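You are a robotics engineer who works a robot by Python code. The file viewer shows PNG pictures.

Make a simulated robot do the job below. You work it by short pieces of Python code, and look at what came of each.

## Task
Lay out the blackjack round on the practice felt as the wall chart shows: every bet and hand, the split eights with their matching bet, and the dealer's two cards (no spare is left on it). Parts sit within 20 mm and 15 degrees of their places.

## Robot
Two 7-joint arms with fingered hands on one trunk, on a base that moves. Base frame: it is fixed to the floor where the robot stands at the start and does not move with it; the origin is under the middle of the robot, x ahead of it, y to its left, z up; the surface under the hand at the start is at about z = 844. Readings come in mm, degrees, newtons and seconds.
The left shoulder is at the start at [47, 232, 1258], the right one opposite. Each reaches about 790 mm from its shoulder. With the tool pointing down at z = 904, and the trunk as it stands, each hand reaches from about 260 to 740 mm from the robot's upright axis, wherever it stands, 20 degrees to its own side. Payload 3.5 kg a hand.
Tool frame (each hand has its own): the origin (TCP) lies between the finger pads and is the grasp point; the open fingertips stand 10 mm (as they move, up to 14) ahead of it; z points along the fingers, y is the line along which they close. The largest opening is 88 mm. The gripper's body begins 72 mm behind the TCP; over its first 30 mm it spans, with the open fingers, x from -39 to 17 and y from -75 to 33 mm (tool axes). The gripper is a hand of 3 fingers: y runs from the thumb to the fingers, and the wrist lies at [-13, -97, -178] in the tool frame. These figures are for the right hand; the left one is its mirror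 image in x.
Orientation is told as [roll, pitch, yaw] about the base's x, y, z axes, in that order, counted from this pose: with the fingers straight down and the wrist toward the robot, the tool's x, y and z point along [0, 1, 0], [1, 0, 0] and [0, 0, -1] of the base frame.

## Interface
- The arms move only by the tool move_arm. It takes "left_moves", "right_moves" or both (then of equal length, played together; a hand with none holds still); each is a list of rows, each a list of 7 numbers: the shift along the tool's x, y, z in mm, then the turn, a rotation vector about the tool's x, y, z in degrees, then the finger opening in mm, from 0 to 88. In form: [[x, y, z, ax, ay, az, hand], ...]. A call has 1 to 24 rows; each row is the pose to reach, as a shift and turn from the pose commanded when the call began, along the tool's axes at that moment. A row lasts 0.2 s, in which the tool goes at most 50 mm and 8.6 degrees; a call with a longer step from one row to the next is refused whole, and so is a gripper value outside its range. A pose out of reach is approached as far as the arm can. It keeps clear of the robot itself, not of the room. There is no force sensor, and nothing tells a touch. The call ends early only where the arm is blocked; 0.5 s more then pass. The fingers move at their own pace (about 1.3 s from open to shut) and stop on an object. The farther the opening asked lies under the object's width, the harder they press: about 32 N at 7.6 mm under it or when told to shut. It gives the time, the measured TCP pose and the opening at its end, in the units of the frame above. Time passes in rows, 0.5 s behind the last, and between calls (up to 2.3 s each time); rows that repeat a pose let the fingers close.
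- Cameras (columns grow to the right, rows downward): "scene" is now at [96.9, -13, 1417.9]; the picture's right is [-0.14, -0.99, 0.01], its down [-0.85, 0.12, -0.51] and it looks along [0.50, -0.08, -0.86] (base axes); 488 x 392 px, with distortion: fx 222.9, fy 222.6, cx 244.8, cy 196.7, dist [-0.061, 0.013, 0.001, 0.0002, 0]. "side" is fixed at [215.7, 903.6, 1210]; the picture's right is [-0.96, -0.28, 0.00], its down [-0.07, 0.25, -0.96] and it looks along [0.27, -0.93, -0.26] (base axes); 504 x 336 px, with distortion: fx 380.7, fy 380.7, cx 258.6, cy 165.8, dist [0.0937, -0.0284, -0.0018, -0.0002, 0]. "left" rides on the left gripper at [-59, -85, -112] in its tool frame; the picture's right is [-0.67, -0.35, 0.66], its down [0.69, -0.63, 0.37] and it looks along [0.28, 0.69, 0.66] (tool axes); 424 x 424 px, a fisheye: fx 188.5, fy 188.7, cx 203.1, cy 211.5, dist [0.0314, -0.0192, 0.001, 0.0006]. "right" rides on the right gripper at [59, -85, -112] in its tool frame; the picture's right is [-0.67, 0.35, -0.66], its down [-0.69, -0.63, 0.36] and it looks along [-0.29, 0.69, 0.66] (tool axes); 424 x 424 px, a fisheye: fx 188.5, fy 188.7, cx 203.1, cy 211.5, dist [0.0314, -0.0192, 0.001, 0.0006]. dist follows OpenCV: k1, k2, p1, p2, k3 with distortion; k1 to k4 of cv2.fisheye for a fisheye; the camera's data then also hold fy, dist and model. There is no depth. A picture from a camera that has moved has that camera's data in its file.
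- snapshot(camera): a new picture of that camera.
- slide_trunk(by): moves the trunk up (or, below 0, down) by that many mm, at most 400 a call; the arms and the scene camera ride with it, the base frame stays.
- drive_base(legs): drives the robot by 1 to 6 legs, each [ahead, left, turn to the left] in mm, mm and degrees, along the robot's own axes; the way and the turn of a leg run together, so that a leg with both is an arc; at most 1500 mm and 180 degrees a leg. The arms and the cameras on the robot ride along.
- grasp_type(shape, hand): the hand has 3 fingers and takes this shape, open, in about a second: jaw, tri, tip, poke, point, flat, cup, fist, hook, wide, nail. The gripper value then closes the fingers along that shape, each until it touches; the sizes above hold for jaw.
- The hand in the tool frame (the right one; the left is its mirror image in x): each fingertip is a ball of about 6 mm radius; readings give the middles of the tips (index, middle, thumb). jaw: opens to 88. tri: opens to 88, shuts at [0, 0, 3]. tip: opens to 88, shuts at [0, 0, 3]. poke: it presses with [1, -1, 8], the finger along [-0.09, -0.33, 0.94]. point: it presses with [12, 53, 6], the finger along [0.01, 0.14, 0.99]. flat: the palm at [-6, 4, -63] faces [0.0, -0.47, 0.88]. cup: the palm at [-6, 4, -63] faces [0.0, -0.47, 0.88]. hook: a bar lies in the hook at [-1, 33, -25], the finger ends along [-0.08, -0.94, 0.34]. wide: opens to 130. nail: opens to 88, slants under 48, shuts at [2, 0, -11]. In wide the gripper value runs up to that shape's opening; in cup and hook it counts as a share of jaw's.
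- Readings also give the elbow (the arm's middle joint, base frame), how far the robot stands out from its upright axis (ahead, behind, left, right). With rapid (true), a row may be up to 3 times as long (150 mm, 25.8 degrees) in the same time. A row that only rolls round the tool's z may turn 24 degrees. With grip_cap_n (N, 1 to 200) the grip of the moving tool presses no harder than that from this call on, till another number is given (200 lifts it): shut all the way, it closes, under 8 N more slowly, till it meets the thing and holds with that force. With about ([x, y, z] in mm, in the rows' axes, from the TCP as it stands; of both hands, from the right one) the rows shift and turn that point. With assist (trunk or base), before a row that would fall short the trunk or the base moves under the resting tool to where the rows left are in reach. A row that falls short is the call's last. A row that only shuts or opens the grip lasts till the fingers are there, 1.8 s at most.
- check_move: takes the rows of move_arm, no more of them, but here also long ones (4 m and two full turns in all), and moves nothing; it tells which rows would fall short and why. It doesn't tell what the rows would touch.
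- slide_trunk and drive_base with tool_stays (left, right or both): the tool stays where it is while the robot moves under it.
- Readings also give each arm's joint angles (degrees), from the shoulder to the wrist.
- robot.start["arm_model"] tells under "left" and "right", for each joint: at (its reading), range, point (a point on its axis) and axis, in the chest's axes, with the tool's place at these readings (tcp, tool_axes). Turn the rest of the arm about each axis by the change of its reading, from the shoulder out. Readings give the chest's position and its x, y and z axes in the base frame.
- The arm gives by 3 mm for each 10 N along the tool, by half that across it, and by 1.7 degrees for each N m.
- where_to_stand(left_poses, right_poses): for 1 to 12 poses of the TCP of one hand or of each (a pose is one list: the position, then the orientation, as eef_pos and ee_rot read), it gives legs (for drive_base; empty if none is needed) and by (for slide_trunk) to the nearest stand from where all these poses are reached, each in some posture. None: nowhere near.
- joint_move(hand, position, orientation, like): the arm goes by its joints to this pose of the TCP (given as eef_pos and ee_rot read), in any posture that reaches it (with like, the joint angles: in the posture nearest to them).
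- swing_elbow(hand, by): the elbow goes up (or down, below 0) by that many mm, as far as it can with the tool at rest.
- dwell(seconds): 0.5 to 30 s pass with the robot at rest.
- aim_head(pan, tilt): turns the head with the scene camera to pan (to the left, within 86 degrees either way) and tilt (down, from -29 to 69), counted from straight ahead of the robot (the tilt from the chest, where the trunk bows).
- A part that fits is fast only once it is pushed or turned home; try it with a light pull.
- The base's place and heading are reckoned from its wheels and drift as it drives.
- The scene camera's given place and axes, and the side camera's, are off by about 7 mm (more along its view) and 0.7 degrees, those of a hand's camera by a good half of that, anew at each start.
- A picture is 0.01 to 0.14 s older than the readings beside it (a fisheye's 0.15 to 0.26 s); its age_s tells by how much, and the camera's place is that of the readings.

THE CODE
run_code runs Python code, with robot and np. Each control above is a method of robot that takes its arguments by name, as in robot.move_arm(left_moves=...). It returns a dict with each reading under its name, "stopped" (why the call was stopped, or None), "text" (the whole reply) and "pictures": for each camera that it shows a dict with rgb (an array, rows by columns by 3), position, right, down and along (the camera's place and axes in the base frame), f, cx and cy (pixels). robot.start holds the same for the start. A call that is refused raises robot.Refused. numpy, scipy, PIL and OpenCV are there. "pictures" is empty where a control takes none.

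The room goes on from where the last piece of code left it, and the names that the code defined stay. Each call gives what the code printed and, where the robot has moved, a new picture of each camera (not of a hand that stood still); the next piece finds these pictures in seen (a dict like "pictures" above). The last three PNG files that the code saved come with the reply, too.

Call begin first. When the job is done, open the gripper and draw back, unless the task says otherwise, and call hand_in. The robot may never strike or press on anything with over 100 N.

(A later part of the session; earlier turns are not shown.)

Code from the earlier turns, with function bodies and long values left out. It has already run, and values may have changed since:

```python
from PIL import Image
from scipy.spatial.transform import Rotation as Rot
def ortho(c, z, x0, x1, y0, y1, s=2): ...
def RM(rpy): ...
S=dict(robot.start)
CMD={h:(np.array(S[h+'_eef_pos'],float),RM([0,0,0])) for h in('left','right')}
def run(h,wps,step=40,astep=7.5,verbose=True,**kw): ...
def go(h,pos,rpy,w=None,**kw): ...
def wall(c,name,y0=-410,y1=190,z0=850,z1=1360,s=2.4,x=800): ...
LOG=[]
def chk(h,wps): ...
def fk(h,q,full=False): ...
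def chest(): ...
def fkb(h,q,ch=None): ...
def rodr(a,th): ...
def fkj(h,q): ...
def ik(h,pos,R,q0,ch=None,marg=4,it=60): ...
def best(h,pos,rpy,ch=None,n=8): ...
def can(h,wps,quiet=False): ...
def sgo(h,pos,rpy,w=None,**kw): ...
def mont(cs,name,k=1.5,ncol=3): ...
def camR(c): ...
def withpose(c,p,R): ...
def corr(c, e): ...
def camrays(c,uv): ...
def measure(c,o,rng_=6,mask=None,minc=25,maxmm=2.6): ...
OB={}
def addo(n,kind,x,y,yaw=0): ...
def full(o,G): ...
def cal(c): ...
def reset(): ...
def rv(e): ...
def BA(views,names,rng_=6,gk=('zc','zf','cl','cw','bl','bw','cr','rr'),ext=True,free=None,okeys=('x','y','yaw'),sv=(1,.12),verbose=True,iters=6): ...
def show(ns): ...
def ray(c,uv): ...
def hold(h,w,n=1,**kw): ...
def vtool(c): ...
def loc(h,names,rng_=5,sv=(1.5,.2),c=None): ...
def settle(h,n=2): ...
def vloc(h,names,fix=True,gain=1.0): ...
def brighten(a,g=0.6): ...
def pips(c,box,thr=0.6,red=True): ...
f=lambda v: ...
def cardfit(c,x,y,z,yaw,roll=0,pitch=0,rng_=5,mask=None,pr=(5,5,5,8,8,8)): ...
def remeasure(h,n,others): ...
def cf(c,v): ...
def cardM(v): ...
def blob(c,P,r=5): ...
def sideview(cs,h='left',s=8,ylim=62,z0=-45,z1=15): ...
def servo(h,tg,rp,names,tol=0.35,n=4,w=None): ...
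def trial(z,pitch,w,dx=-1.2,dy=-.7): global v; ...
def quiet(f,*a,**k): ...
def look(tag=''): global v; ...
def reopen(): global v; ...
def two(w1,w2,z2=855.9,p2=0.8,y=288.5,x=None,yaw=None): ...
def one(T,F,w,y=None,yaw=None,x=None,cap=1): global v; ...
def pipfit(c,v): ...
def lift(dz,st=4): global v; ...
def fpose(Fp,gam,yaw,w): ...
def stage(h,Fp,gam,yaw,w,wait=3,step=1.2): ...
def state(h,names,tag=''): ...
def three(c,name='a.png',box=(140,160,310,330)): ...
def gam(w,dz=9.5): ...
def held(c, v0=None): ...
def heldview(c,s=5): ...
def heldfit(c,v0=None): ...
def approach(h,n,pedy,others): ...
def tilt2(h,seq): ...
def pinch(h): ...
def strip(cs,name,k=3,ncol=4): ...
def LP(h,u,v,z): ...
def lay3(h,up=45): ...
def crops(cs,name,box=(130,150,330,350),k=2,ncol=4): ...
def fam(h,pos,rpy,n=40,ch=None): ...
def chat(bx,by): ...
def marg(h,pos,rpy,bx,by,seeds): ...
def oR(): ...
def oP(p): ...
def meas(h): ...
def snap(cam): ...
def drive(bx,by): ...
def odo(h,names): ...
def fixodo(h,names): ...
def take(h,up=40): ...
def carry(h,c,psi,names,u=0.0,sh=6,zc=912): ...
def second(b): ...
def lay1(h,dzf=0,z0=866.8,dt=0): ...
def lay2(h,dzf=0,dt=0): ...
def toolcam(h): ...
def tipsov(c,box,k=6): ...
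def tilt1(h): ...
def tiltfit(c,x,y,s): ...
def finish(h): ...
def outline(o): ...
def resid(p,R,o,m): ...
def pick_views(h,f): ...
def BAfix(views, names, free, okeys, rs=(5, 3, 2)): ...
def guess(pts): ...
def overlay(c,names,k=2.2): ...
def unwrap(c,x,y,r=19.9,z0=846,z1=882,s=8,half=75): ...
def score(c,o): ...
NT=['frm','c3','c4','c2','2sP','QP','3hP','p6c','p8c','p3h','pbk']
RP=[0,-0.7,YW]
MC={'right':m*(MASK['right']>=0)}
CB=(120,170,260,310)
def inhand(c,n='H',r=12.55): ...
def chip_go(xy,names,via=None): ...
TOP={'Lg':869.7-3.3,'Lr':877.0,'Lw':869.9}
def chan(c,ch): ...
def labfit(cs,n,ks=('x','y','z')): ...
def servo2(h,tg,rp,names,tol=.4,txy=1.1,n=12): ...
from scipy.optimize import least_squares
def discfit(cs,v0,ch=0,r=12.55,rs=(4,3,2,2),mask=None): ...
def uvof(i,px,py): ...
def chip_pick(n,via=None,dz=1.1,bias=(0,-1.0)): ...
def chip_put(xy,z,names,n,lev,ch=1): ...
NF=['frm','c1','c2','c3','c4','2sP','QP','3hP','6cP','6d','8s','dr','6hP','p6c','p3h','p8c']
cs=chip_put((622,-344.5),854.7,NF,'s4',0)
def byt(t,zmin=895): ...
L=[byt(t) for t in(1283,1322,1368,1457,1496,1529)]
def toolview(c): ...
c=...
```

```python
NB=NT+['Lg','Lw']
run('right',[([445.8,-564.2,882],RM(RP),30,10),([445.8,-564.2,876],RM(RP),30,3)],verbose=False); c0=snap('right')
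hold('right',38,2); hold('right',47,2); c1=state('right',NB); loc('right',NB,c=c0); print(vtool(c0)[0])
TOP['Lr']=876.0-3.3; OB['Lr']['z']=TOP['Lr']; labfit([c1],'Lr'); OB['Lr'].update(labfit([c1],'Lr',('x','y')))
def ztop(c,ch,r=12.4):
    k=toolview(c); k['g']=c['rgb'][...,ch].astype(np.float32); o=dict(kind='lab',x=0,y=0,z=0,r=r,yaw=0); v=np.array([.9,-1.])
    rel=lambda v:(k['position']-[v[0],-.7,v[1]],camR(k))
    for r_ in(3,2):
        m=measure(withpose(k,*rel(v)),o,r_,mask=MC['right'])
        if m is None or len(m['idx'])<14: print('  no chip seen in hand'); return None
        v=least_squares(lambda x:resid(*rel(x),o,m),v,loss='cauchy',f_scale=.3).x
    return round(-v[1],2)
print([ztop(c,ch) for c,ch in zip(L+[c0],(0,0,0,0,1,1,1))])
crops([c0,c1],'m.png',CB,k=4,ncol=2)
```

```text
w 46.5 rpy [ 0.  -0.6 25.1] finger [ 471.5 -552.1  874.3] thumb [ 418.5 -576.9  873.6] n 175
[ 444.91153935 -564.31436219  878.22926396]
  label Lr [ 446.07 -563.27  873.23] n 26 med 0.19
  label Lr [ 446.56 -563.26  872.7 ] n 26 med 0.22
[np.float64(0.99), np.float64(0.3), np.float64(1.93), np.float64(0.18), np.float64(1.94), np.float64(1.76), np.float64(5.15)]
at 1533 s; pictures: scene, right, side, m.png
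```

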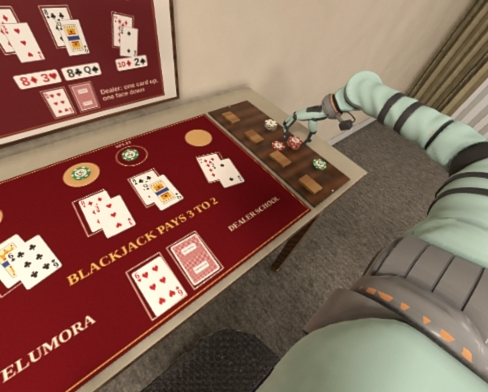

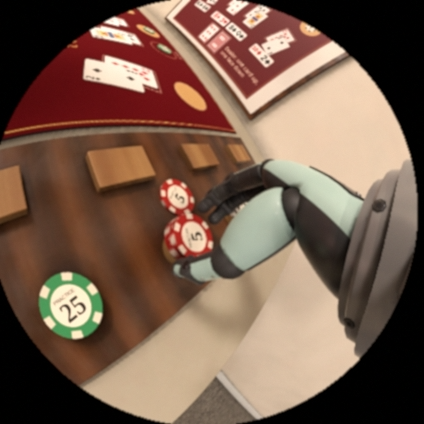

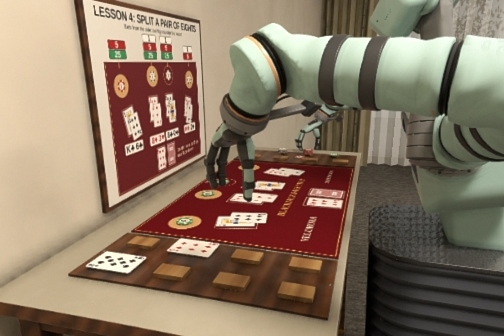

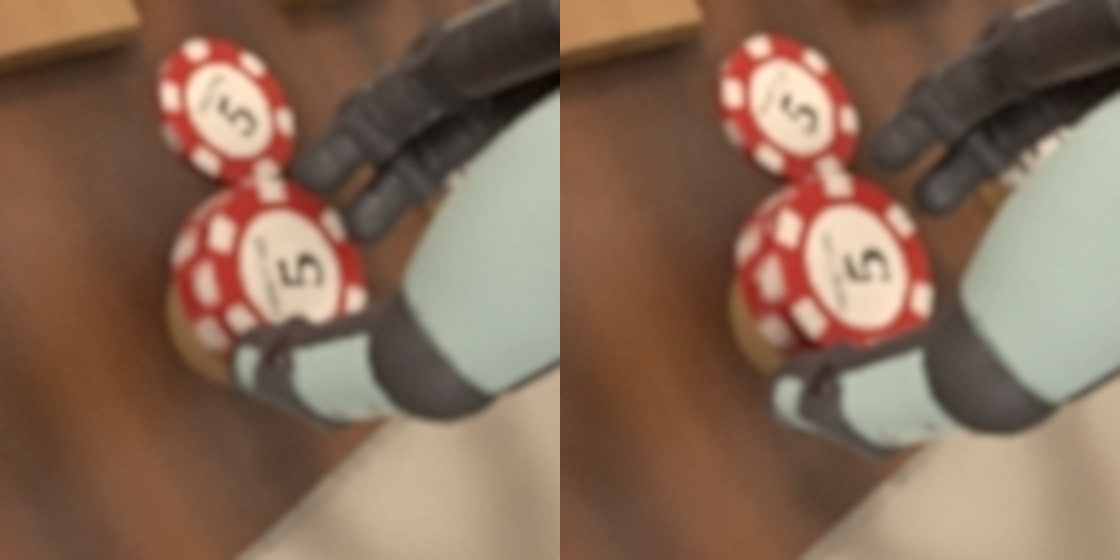

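```python
for t0,t1,ch in((1273,1299,0),(1317,1342,0),(1362,1383,0),(1453,1474,0),(1490,1500,1),(1524,1532,1)):
    out=[]
    for c in LOG:
        if c['name']=='right' and t0<c['S']['time_s']<t1 and c['S']['right_width']<38 and 'dv' in c:
            z=quiet(ztop,c,ch); out.append((c['S']['time_s'],None if z is None else float(z),c['S']['right_width']))
    print(out)
```

```text
[(1275.3, 0.84, 33.6), (1277.0, 1.08, 33.5), (1280.8, 0.52, 34.0), (1282.9, 0.99, 33.2), (1290.2, 0.97, 33.7), (1292.1, 1.07, 33.7), (1293.5, 1.09, 33.7), (1294.6, 1.07, 33.6)]
[(1318.8, 0.29, 35.0), (1320.3, 0.28, 35.0), (1322.4, 0.3, 35.0), (1331.9, 0.29, 34.7), (1336.4, 0.35, 34.7), (1337.7, 0.37, 34.7), (1338.7, 0.38, 34.7)]
[(1364.1, 1.5, 33.7), (1365.7, 2.38, 33.7), (1367.7, 1.93, 34.3), (1370.3, -1.25, 30.1), (1372.6, 1.1, 30.1), (1374.0, 2.45, 30.1), (1375.1, 2.25, 30.4), (1376.7, -0.63, 28.9), (1378.0, 2.75, 29.4)]
[(1453.5, -0.6, 35.3), (1455.2, 0.17, 33.2), (1457.2, 0.18, 33.2), (1463.6, 0.31, 32.9), (1467.6, 0.35, 32.9), (1468.7, 0.3, 32.9), (1469.7, 0.44, 32.9)]
[(1491.8, 1.21, 34.4), (1493.4, 1.81, 33.9), (1495.6, 1.94, 33.9), (1499.6, None, 29.7)]
[(1525.2, 1.15, 34.5), (1526.8, 1.61, 33.5), (1528.9, 1.76, 33.5), (1530.6, 5.15, 28.6)]
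at 1533 s; pictures: none, as the robot has not moved
```

```python
CH={'Lg':0,'Lr':1}
def zt(c,n): return ztop(c,CH[n]) if n in CH else ztopw(c)
def chip_grip(n,bias=(0,-1.0)):
    o=OB[n]; NB=NT+[k for k in('Lg','Lr','Lw') if k!=n]
    for tr in range(3):
        x,y=o['x']+bias[0],o['y']+bias[1]
        p,R,c0=servo2('right',[x,y,TOP[n]-0.2],RP,NB)
        hold('right',30,6,grip_cap_n=2.5); c1=state('right',NB); z=zt(c1,n); print('  ztop at closing',z,'-> top',None if z is None else round(vtool(c1)[0][2]-z,2))
        if z is not None and -1.0<z<0.45 and S['right_width']<38: break
        hold('right',38,2); hold('right',47,2)
        if z is None or tr==2: crops([c0,c1],'m.png',CB,k=3.5,ncol=2); raise RuntimeError('check grip')
        TOP[n]=vtool(c1)[0][2]-z
    p,R=CMD['right']; run('right',[(p+[0,0,3],R,30,1)],verbose=False); hold('right',30,5); c2=state('right',NB); z2=zt(c2,n); print('  ztop at 3 mm',z2)
    if z2 is None or z2>1.05: crops([c0,c1,c2],'m.png',CB,k=3.5,ncol=3); raise RuntimeError('check grip')
    run('right',[(p+[0,0,10],R,30,2),(p+[0,0,36],R,30,6)],verbose=False); c3=state('right',NB); print('  ztop lifted',zt(c3,n))
    TOP[n]-=3.3; o['z']=TOP[n]
    if n!='Lw':
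        labfit([c3],n); q=labfit([c3],n,('x','y'))
        if q is not None: o.update(q)
    crops([c0,c1,c2,c3],'m.png',CB,k=3.5,ncol=4); return c3
def chip_over(n,via=None,bias=(0,-1.0)):
    o=OB[n]; o['z']=TOP[n]; NB=NT+[k for k in('Lg','Lr','Lw') if k!=n]
    p,R=CMD['right']
    if p[2]<904: go('right',[p[0],p[1],908],RP,48,step=10,verbose=False)
    for q in (via or [])+[[o['x'],o['y'],908]]:
        if sgo('right',q,RP,52,step=30,verbose=False) is None: raise RuntimeError('reach')
    quiet(vloc,'right',NB); go('right',[o['x'],o['y'],900],RP,52,step=8,verbose=False); ca=quiet(vloc,'right',NB)[2]
    go('right',[o['x'],o['y'],o['z']+14],RP,52,step=8,verbose=False); cb=quiet(vloc,'right',NB)[2]
    q=labfit([ca,cb],n,('x','y')) if n!='Lw' else spotfit([ca,cb],n); assert np.hypot(q['x']-o['x'],q['y']-o['y'])<3.5; o.update(q)
    go('right',[o['x']+bias[0],o['y']+bias[1],o['z']+4],RP,47,step=4,verbose=False,grip_cap_n=2.5); quiet(vloc,'right',NB); return ca,cb
TOP['Lr']=873.5; OB['Lr']['z']=873.5; OB['Lr'].update(labfit([c1],'Lr',('x','y')))
c=chip_grip('Lr')
```

```text
label Lr [ 445.82 -563.27  873.5 ] n 26 med 0.18
  servo ok 2 [ 0.8 -0.7 -0.1]
 w 33.9 rpy [ 0.1 -0.7 25.1] finger [ 467.3 -555.1  870.5] thumb [ 425.8 -574.6  870. ] n 173
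  ztop at closing -0.55 -> top 873.8
 w 33.9 rpy [ 0.1 -0.7 25.1] finger [ 466.9 -554.6  872.5] thumb [ 425.4 -574.1  872. ] n 174
  ztop at 3 mm -0.59
 w 33.9 rpy [ 0.  -0.6 25.1] finger [ 466.6 -555.3  905.5] thumb [ 425.  -574.8  905.1] n 189
  ztop lifted -0.59
  label Lr [ 447.37 -562.85  869.12] n 25 med 0.22
  label Lr [ 446.7  -562.82  870.2 ] n 25 med 0.21
at 1542 s; pictures: scene, right, side, m.png
```

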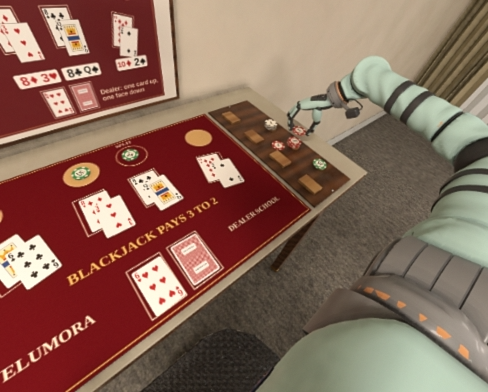

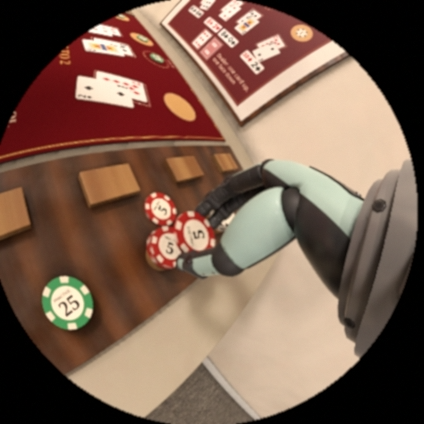

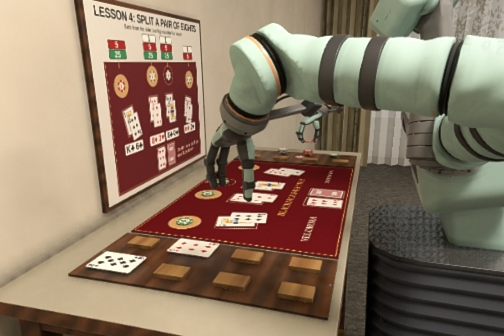

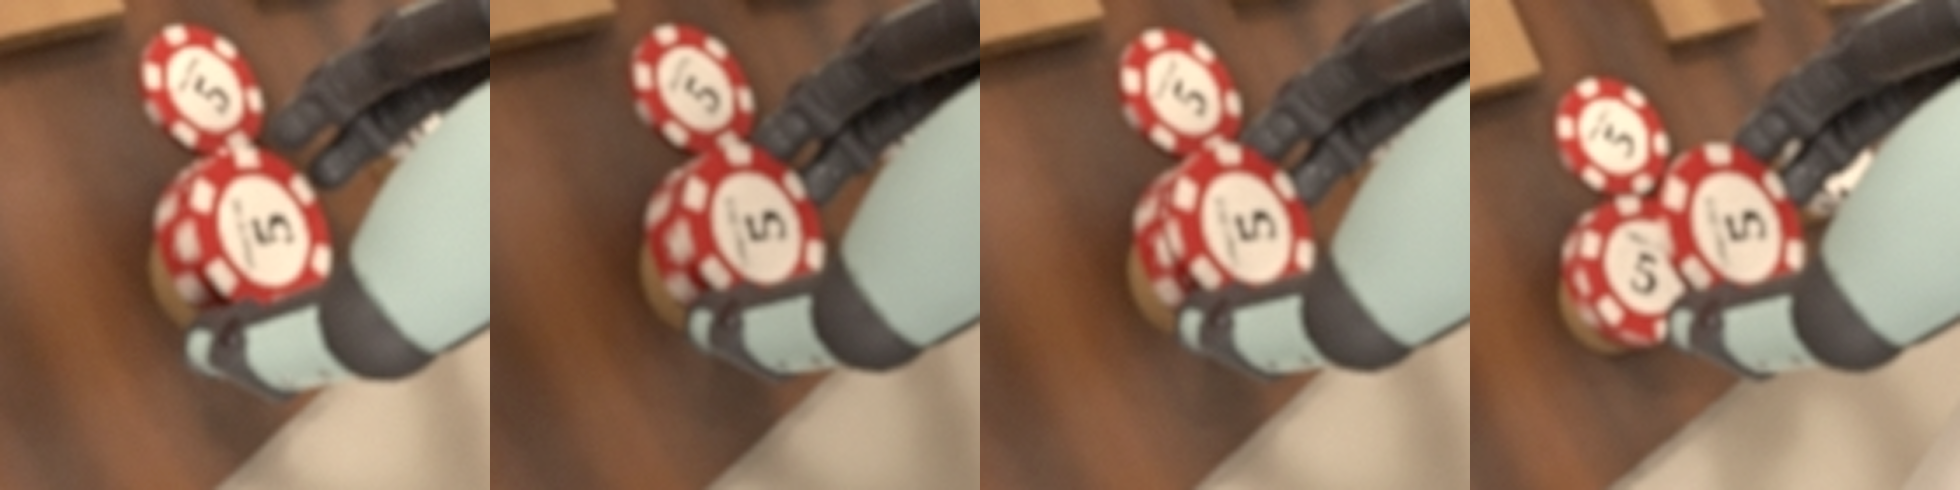

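```python
def chip_deliver(n,s,lev,via,z=None):
    xy=(OB[s]['x'],OB[s]['y'])
    c=chip_go(xy,NF,via=via); z_=zt(c,n); print('  ztop on arrival',z_)
    if z_ is None or S['right_width']<31.5: raise RuntimeError('chip lost')
    cs=chip_put(xy,z or max(854.7,846.3+3.3*lev+4.3),NF,s+'n',lev,CH.get(n,1))
    q=labfit(cs[2:],s+'n',('x','y')) if n!='Lw' else spotfit(cs[2:],s+'n'); crops((c,)+cs,'a.png',CB,k=3.5,ncol=4)
    print('  offset on lower chip',round(q['x']-xy[0],1),round(q['y']-xy[1],1)); OB[s+'_%d'%(lev-1)]=OB[s]; OB[s]=q
chip_deliver('Lr','s1',1,[[520,-400,908],[600,-100,905]])
```

```text
q [30.2, 95.2, -18.4, 104.0, 112.8, -57.0, 9.9] elbow [155.9, -535.4, 1101.0]
   q [74.7, 49.7, -47.7, 100.4, 81.3, -87.0, 61.7] elbow [353.4, -388.8, 1017.9]
   q [95.3, 7.4, -55.9, 56.6, 70.0, -83.5, 65.5] elbow [386.2, -152.6, 1043.8]
  vis [621.7 148.9 900.4] [-0.52 -0.73 25.13] d [-0.4 -6.4 -4.6] [-0.5 -0.2  0.1] n 113 read [624.7, 146.3, 900.8] w 33.8
  ztop on arrival -0.53
  servo ok 2 [ 0.3  0.1 -0.6]
  release at [620.8 154.4 855.2]
 w 46.7 rpy [ 0.1 -0.9 25.1] finger [647.3 166.9 852.7] thumb [594.2 142.  851.8] n 83
  label s1n [621.01 156.5  852.9 ] n 30 med 0.2
  offset on lower chip -1.1 1.3
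at 1562 s; pictures: scene, right, side, a.png
```

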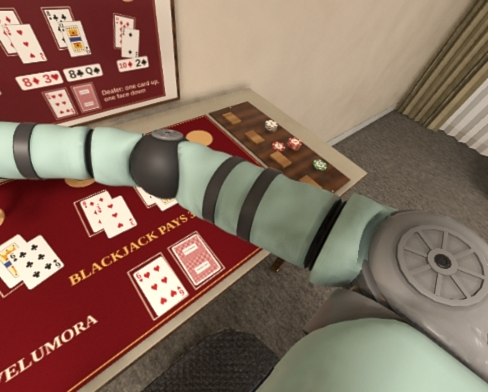

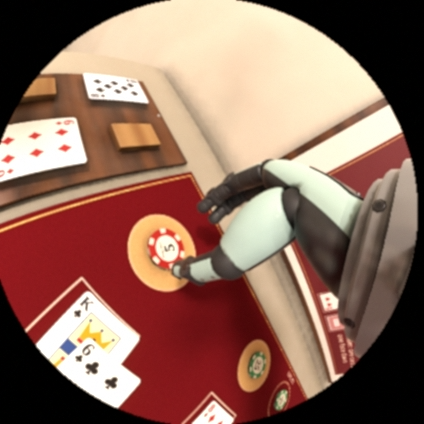

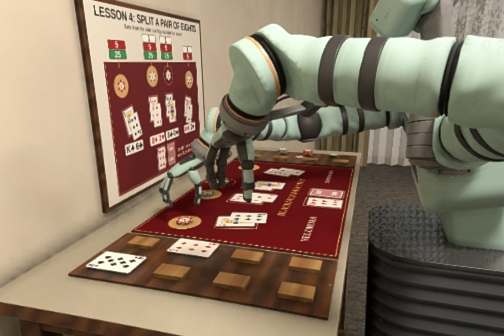

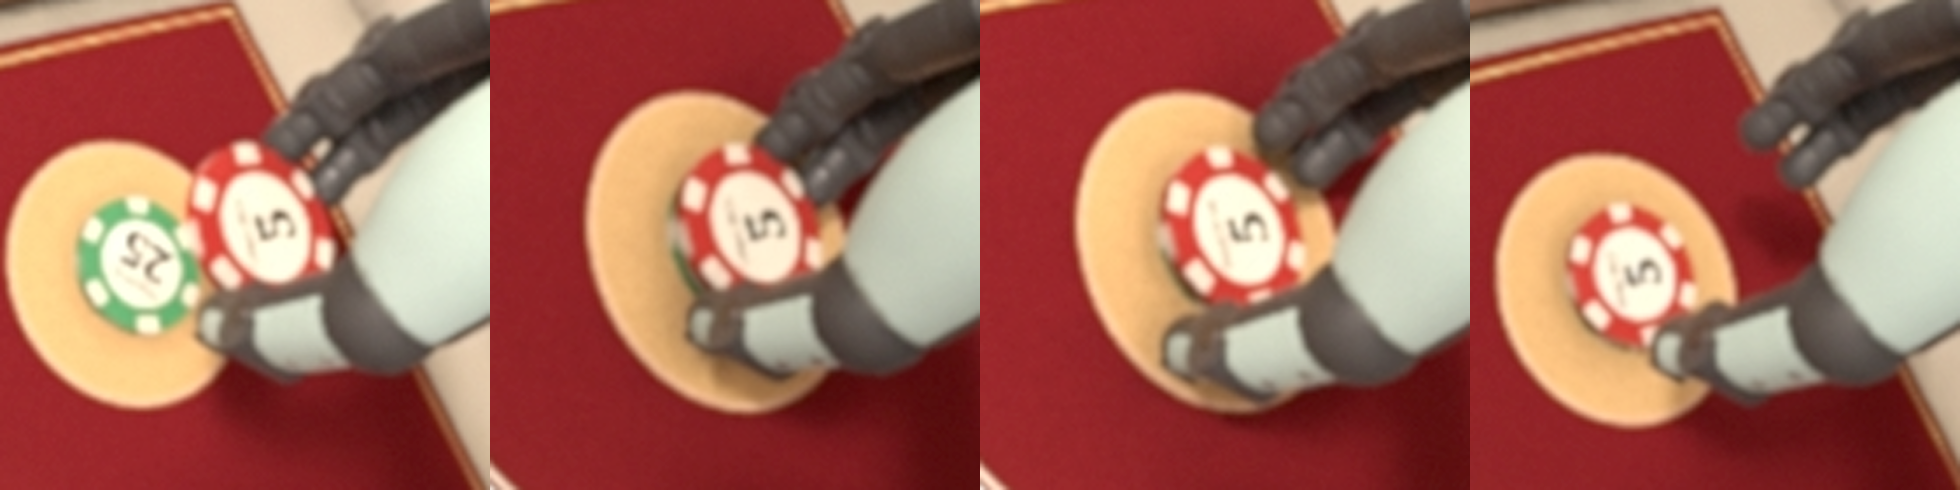

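```python
import inspect
ca,cb=chip_over('Lr',via=[[600,-100,908],[520,-400,912]])
crops([ca,cb],'a.png',(60,100,360,400),k=2,ncol=2)
```

```text
q [74.8, 48.5, -46.2, 100.0, 82.0, -88.6, 62.1] elbow [354.4, -386.3, 1012.9]
   q [31.6, 94.9, -18.2, 103.9, 113.3, -58.5, 11.0] elbow [159.9, -537.4, 1100.3]
   q [-13.4, 90.0, 26.6, 84.6, 134.4, -70.9, -20.8] elbow [81.4, -547.3, 1080.8]
  label Lr [ 446.67 -562.8   870.2 ] n 52 med 0.2
at 1575 s; pictures: scene, right, side, a.png
```

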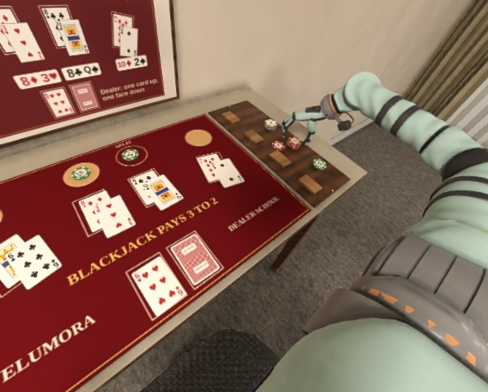

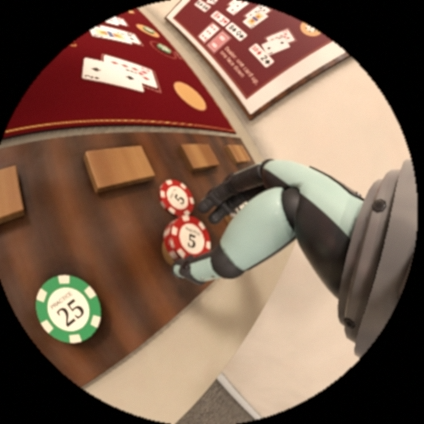

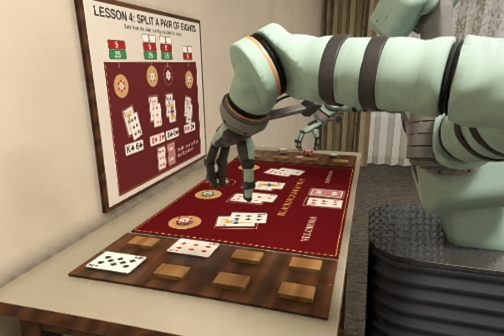

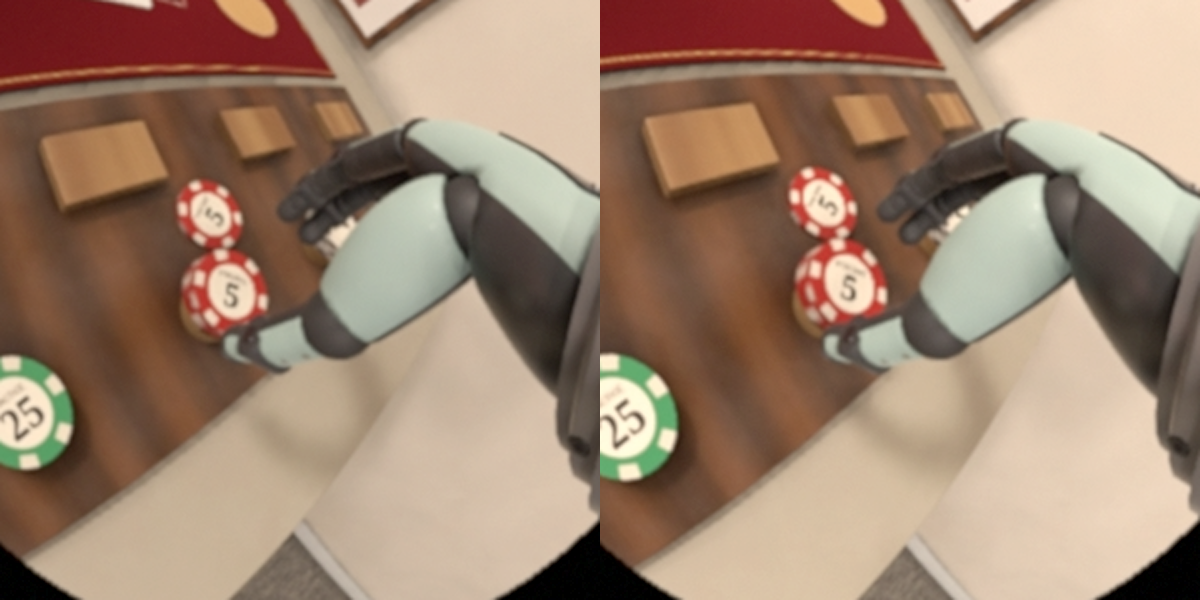

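```python
c3=chip_grip('Lr'); print(TOP, S['right_width'])
```

```text
servo ok 4 [ 0.2 -0.4  0.1]
 w 34.6 rpy [ 0.5 -0.8 25.1] finger [ 468.  -554.4  867.2] thumb [ 425.8 -574.1  866.5] n 174
  ztop at closing -0.6 -> top 870.44
 w 34.4 rpy [ 0.4 -0.7 25.1] finger [ 467.8 -553.4  870.6] thumb [ 425.8 -573.   870. ] n 173
  ztop at 3 mm -0.52
 w 33.5 rpy [ 0.4 -0.6 25.1] finger [ 467.6 -554.4  903.2] thumb [ 426.4 -573.7  902.7] n 187
  ztop lifted -0.47
  label Lr [ 447.87 -562.41  865.62] n 27 med 0.19
  label Lr [ 447.07 -562.43  866.9 ] n 26 med 0.19
{'Lg': 859.8000000000001, 'Lr': 866.9000000000001, 'Lw': 869.9} 33.5
at 1587 s; pictures: scene, right, side, m.png
```

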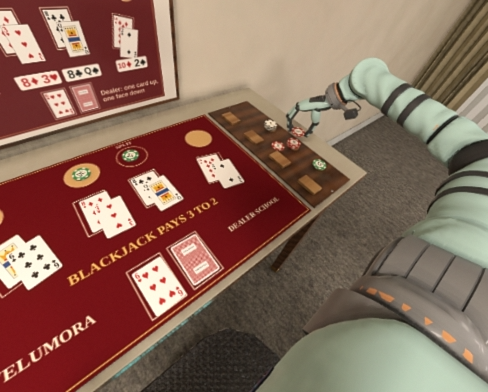

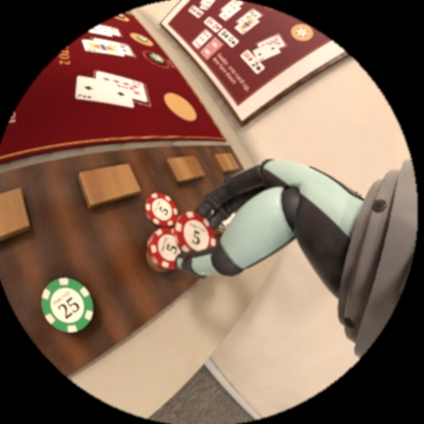

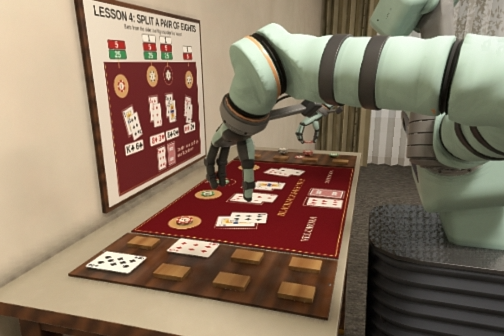

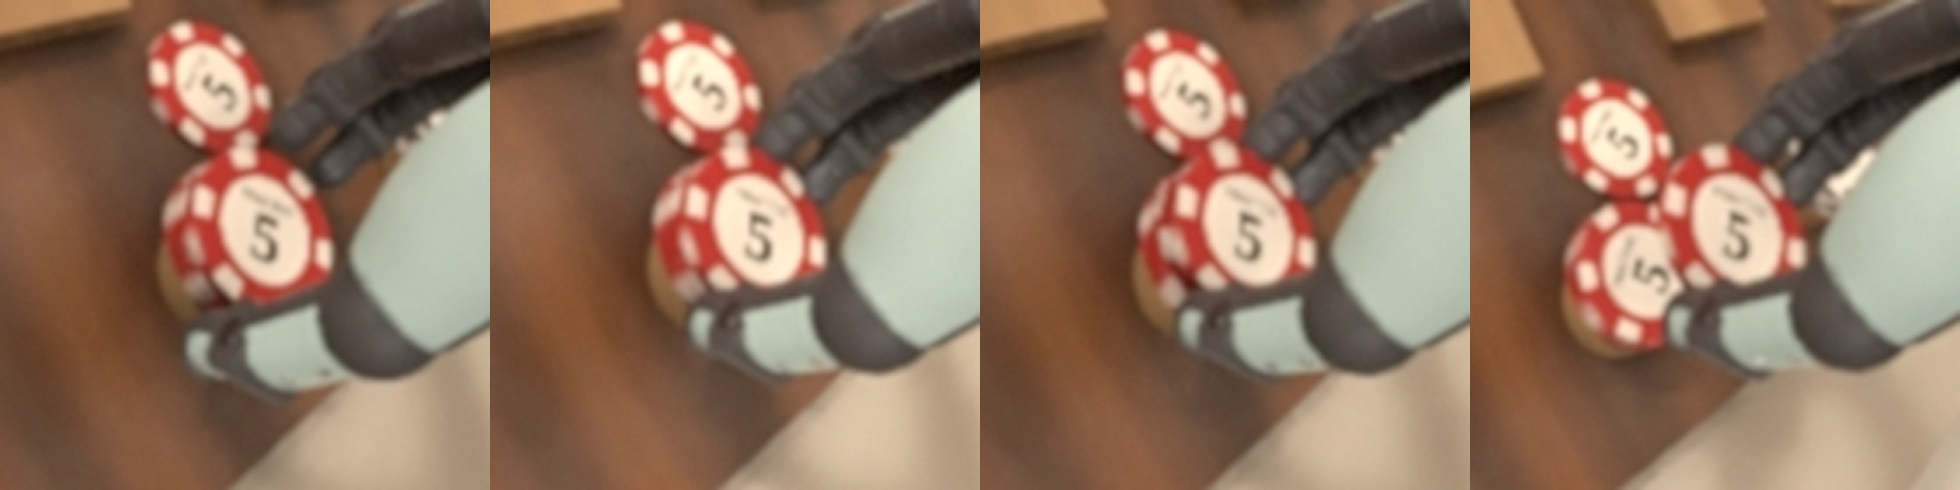

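```python
crops([c3],'a.png',(135,195,235,295),k=9,ncol=1)
p,R=vtool(c3); print(p)
u=unwrap(c3,447,-562.5,z0=846,z1=882); Image.fromarray(u).save('b.png')
```

```text
[ 446.95170865 -564.05077732  905.92471626]
at 1587 s; pictures: a.png, b.png
```

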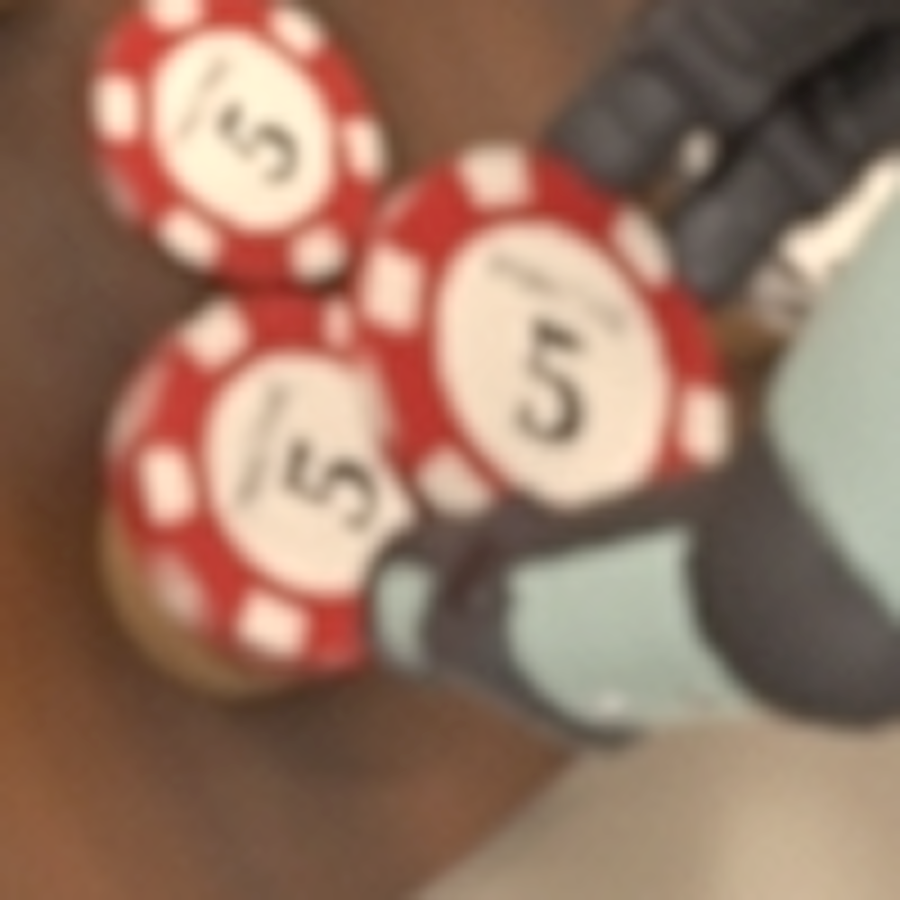

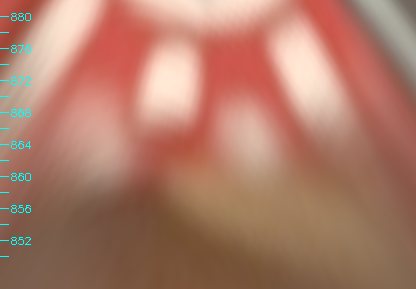

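```python
chip_deliver('Lr','s2',1,via=[[520,-400,908]])
```

```text
q [30.2, 94.6, -17.4, 104.1, 112.4, -58.4, 11.0] elbow [155.1, -536.6, 1095.8]
   q [82.0, 36.2, -50.1, 82.3, 78.2, -85.4, 57.6] elbow [382.0, -318.8, 1020.5]
  vis [645.2 -39.6 902.8] [-0.45 -0.35 25.  ] d [-2.5 -1.  -2.2] [-0.6  0.1 -0. ] n 96 read [648.2, -44.9, 902.1] w 33.0
  ztop on arrival -0.19
  servo ok 1 [ 0.6 -0.1 -0.3]
  release at [646.7 -40.2 854. ]
 w 48.9 rpy [ 0.  -0.8 25.1] finger [674.4 -27.2 851.3] thumb [619.3 -53.  850.5] n 60
  label s2n [647.33 -39.39 852.9 ] n 29 med 0.18
  offset on lower chip -0.4 -0.8
at 1603 s; pictures: scene, right, side, a.png
```

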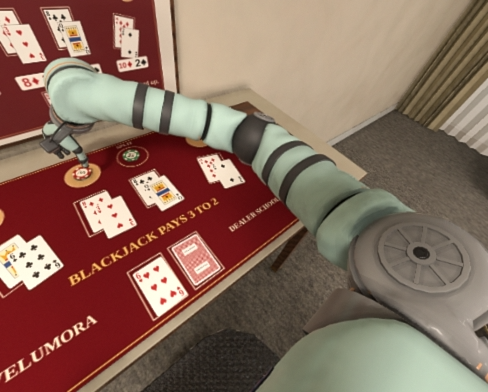

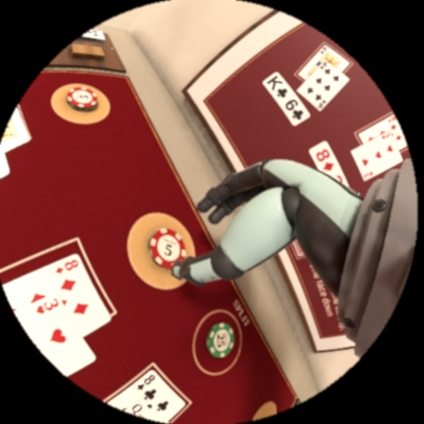

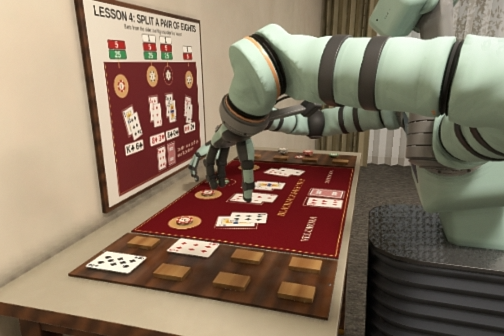

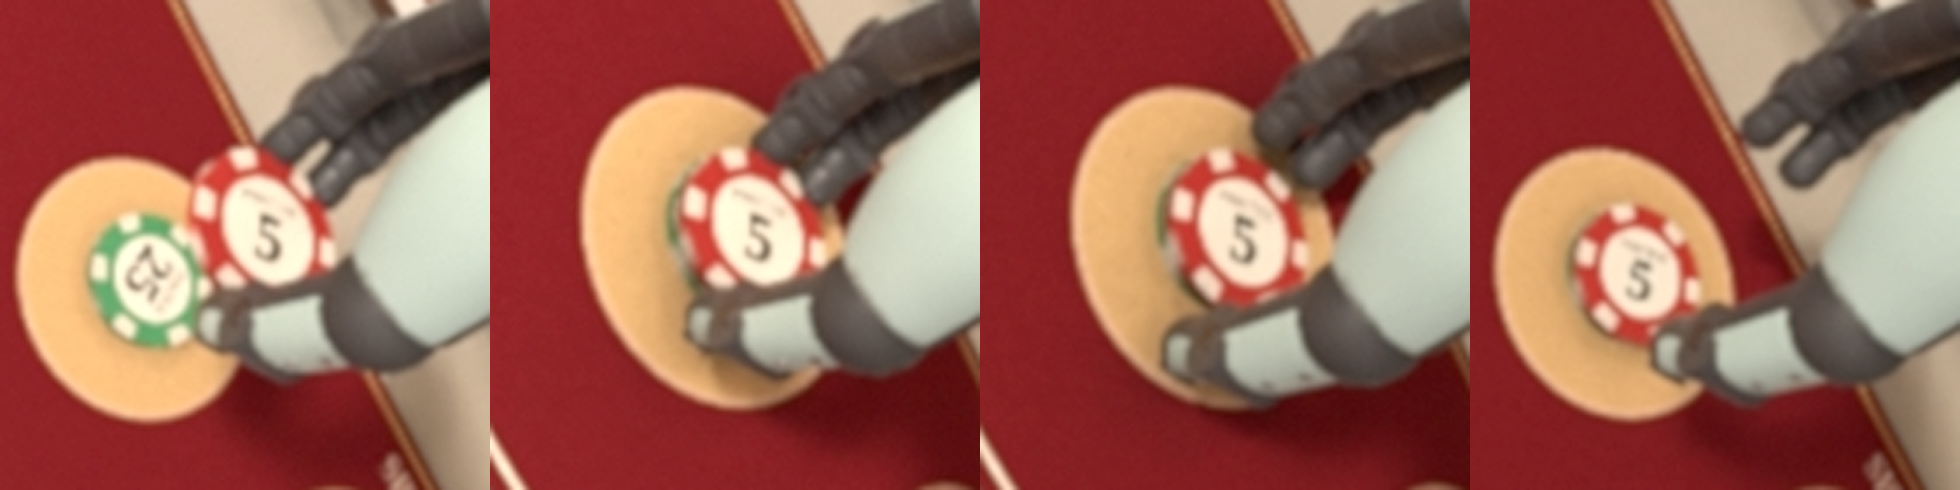

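```python
ca,cb=chip_over('Lr',via=[[520,-400,912]])
print(labfit([ca,cb],'Lr'))
c3=chip_grip('Lr'); print(TOP, S['right_width'])
```

```text
q [31.0, 93.1, -17.6, 102.9, 112.6, -59.1, 10.5] elbow [161.2, -535.8, 1091.7]
   q [-13.0, 90.4, 25.2, 83.3, 135.8, -70.3, -22.4] elbow [88.2, -544.5, 1079.3]
  label Lr [ 446.96 -562.5   866.9 ] n 53 med 0.2
  label Lr [ 447.19 -562.51  866.61] n 53 med 0.22
{'kind': 'lab', 'x': 447.19029628743203, 'y': -562.5095334945025, 'z': 866.6133021882139, 'r': 12.477955971778469, 'yaw': 0}
  servo ok 1 [-0.2  0.1  0.3]
 w 35.2 rpy [ 0.2 -0.6 25.1] finger [ 468.2 -553.3  864.2] thumb [ 425.4 -573.3  863.7] n 170
  ztop at closing -0.33 -> top 867.28
 w 34.4 rpy [ 0.2 -0.6 25. ] finger [ 469.  -553.1  867.1] thumb [ 427.  -572.8  866.6] n 169
  ztop at 3 mm -0.18
 w 34.4 rpy [ 0.2 -0.6 25. ] finger [ 468.1 -552.7  900.3] thumb [ 426.1 -572.4  899.8] n 185
  ztop lifted -0.17
  label Lr [ 450.68 -563.42  858.79] n 23 med 0.2
  label Lr [ 447.77 -563.36  863.6 ] n 21 med 0.22
{'Lg': 859.8000000000001, 'Lr': 863.6000000000001, 'Lw': 869.9} 34.4
at 1623 s; pictures: scene, right, side, m.png
```

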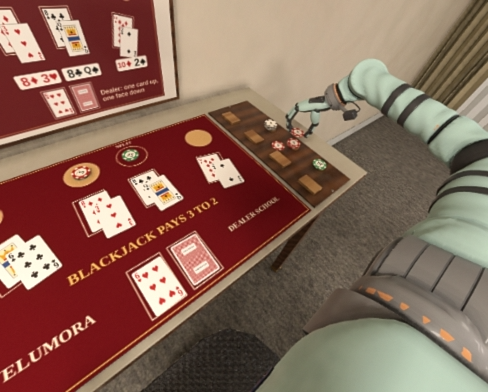

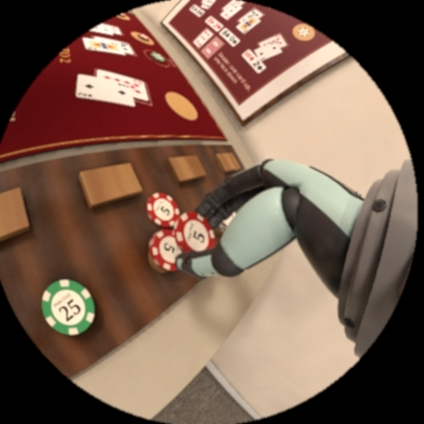

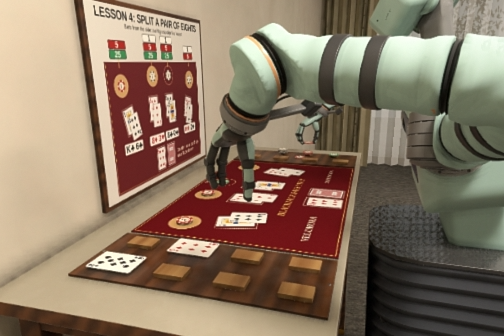

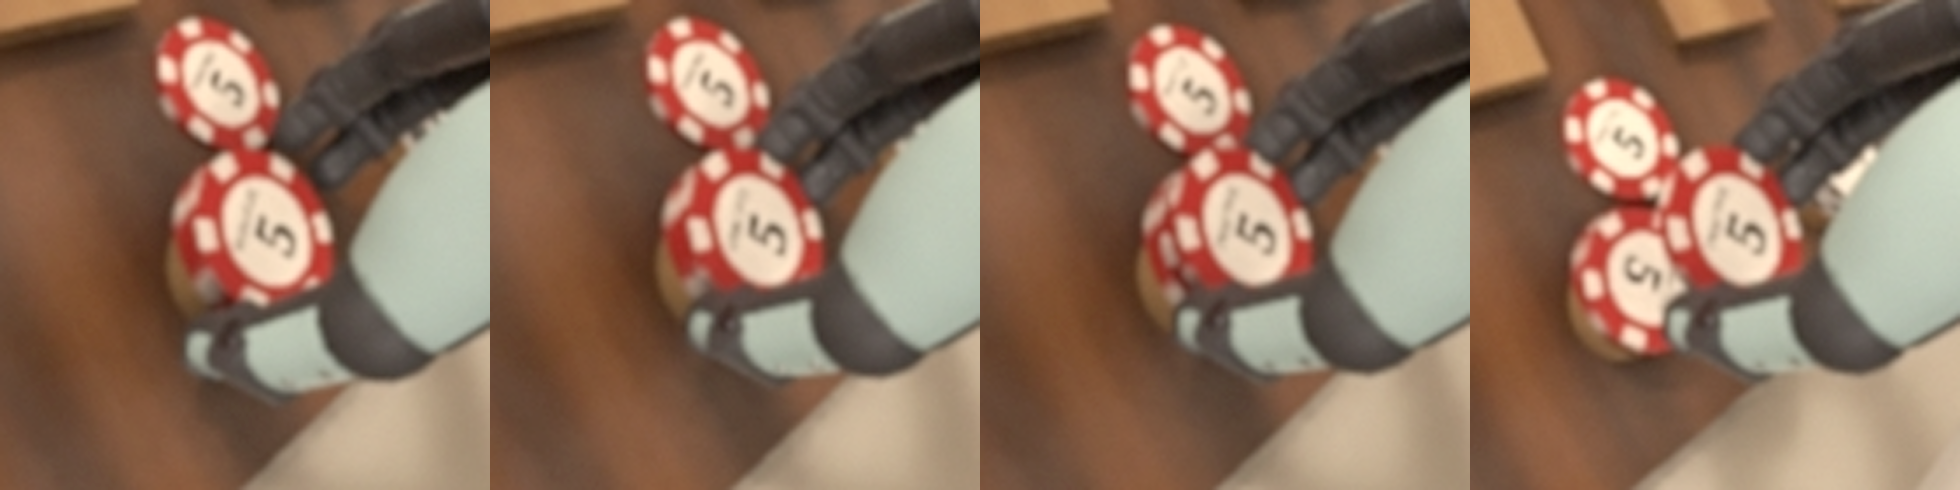

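```python
chip_deliver('Lr','s3',1,via=[[520,-400,908]])
```

```text
q [31.1, 94.2, -17.7, 103.7, 112.0, -59.1, 11.4] elbow [160.4, -538.9, 1094.0]
   q [74.4, 51.1, -43.8, 87.9, 85.2, -82.1, 45.5] elbow [349.4, -395.5, 1019.1]
  vis [ 648.  -158.   904.7] [-0.61 -0.26 25.01] d [-0.  -2.3 -0.3] [-0.7  0.1  0. ] n 102 read [651.4, -163.9, 903.8] w 34.6
  ztop on arrival -0.1
  servo ok 1 [-0.3 -0.6  0.5]
  release at [ 647.8 -156.2  853.8]
 w 49.7 rpy [ 0.1 -0.7 24.9] finger [ 674.5 -144.   852.3] thumb [ 618.5 -170.   851.6] n 63
  label s3n [ 648.74 -155.71  852.9 ] n 29 med 0.21
  offset on lower chip 0.7 -0.1
at 1640 s; pictures: scene, right, side, a.png
```

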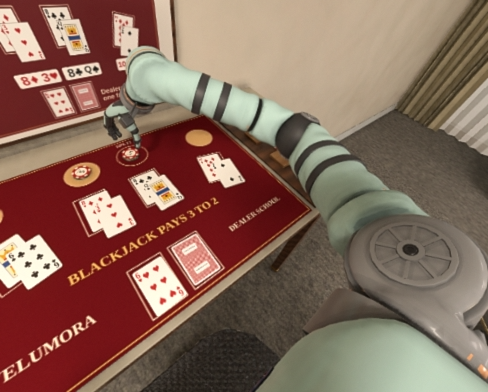

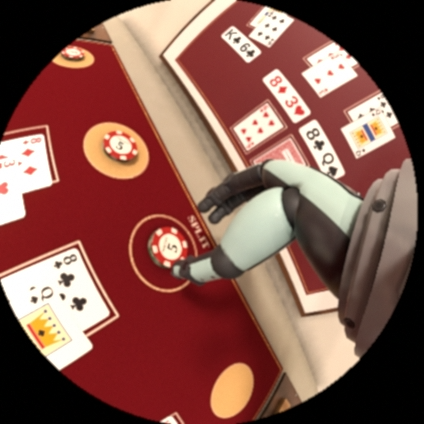

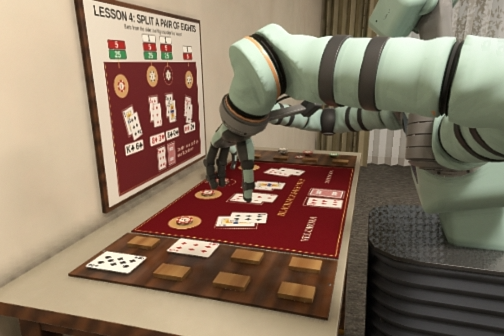

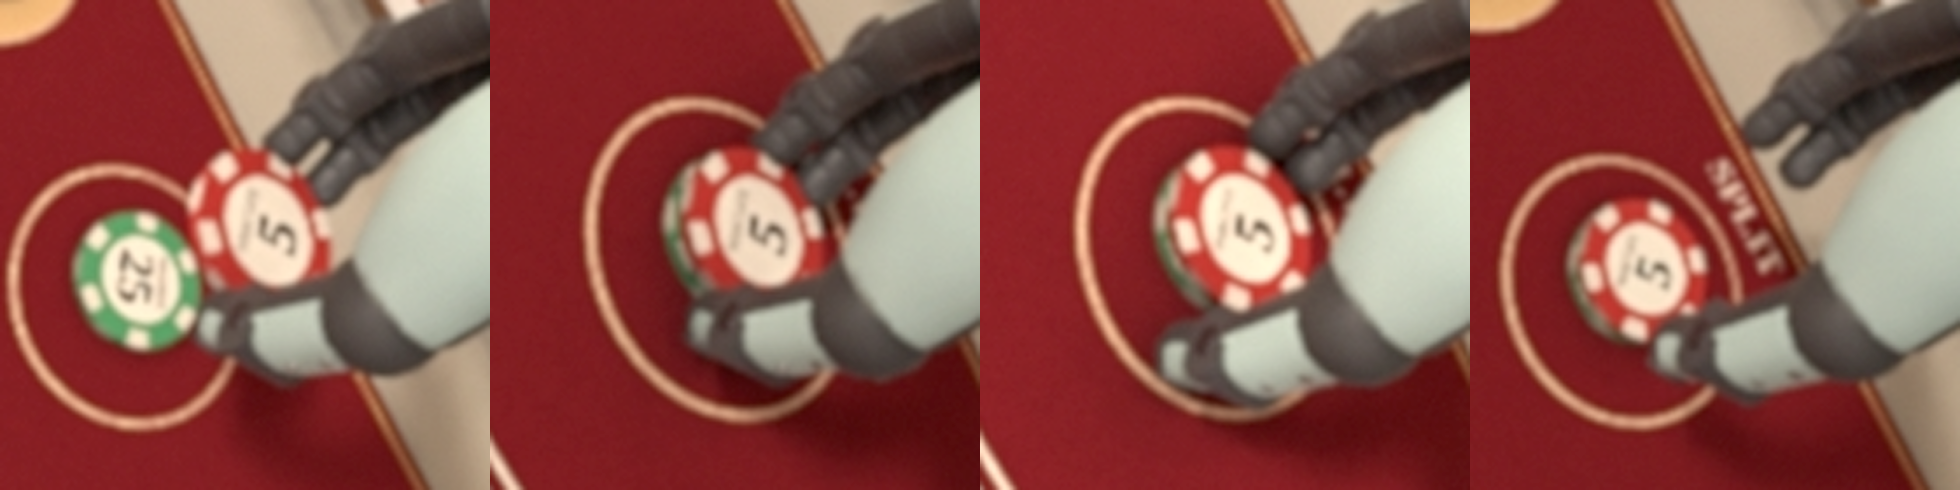

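```python
o=OB['Lw']; NBw=NT+['Lg','Lr']
p,R=CMD['right']; go('right',[p[0],p[1],908],RP,48,step=10,verbose=False)
for q in [[560,-400,912],[o['x'],o['y'],908]]:
    assert sgo('right',q,RP,52,step=30,verbose=False) is not None
vloc('right',NBw); go('right',[o['x'],o['y'],900],RP,52,step=8,verbose=False); wa=vloc('right',NBw)[2]
go('right',[o['x'],o['y'],884],RP,52,step=8,verbose=False); wb=vloc('right',NBw)[2]
crops([wa,wb],'a.png',CB,k=5,ncol=2)
ims=[ortho(cal(c),870,o['x']-28,o['x']+28,o['y']-28,o['y']+28,s=10) for c in (wa,wb)]
Image.fromarray(np.hstack(ims)).save('b.png')
```

```text
q [43.7, 85.0, -23.5, 94.4, 110.6, -67.3, 11.5] elbow [199.2, -525.3, 1064.8]
   q [40.5, 83.3, -15.7, 62.2, 129.0, -79.6, -20.2] elbow [197.5, -528.0, 1054.5]
  vis [ 551.  -561.3  903.1] [ 0.13 -1.13 24.93] d [ 2.8  1.6 -4.9] [ 0.3 -0.3 -0.1] n 167 read [553.8, -567.1, 904.4] w 52.2
  vis [ 547.7 -563.2  900.8] [ 0.02 -0.65 24.92] d [-0.4 -0.3  0.8] [-0.   0.1 -0.1] n 165 read [548.5, -570.5, 900.5] w 52.2
  vis [ 546.7 -562.6  883.6] [-0.02 -0.72 24.92] d [-1.4  0.3 -0.4] [-0.  -0.  -0.1] n 162 read [549.7, -570.5, 883.1] w 52.2
at 1648 s; pictures: scene, right, side, a.png, b.png
```

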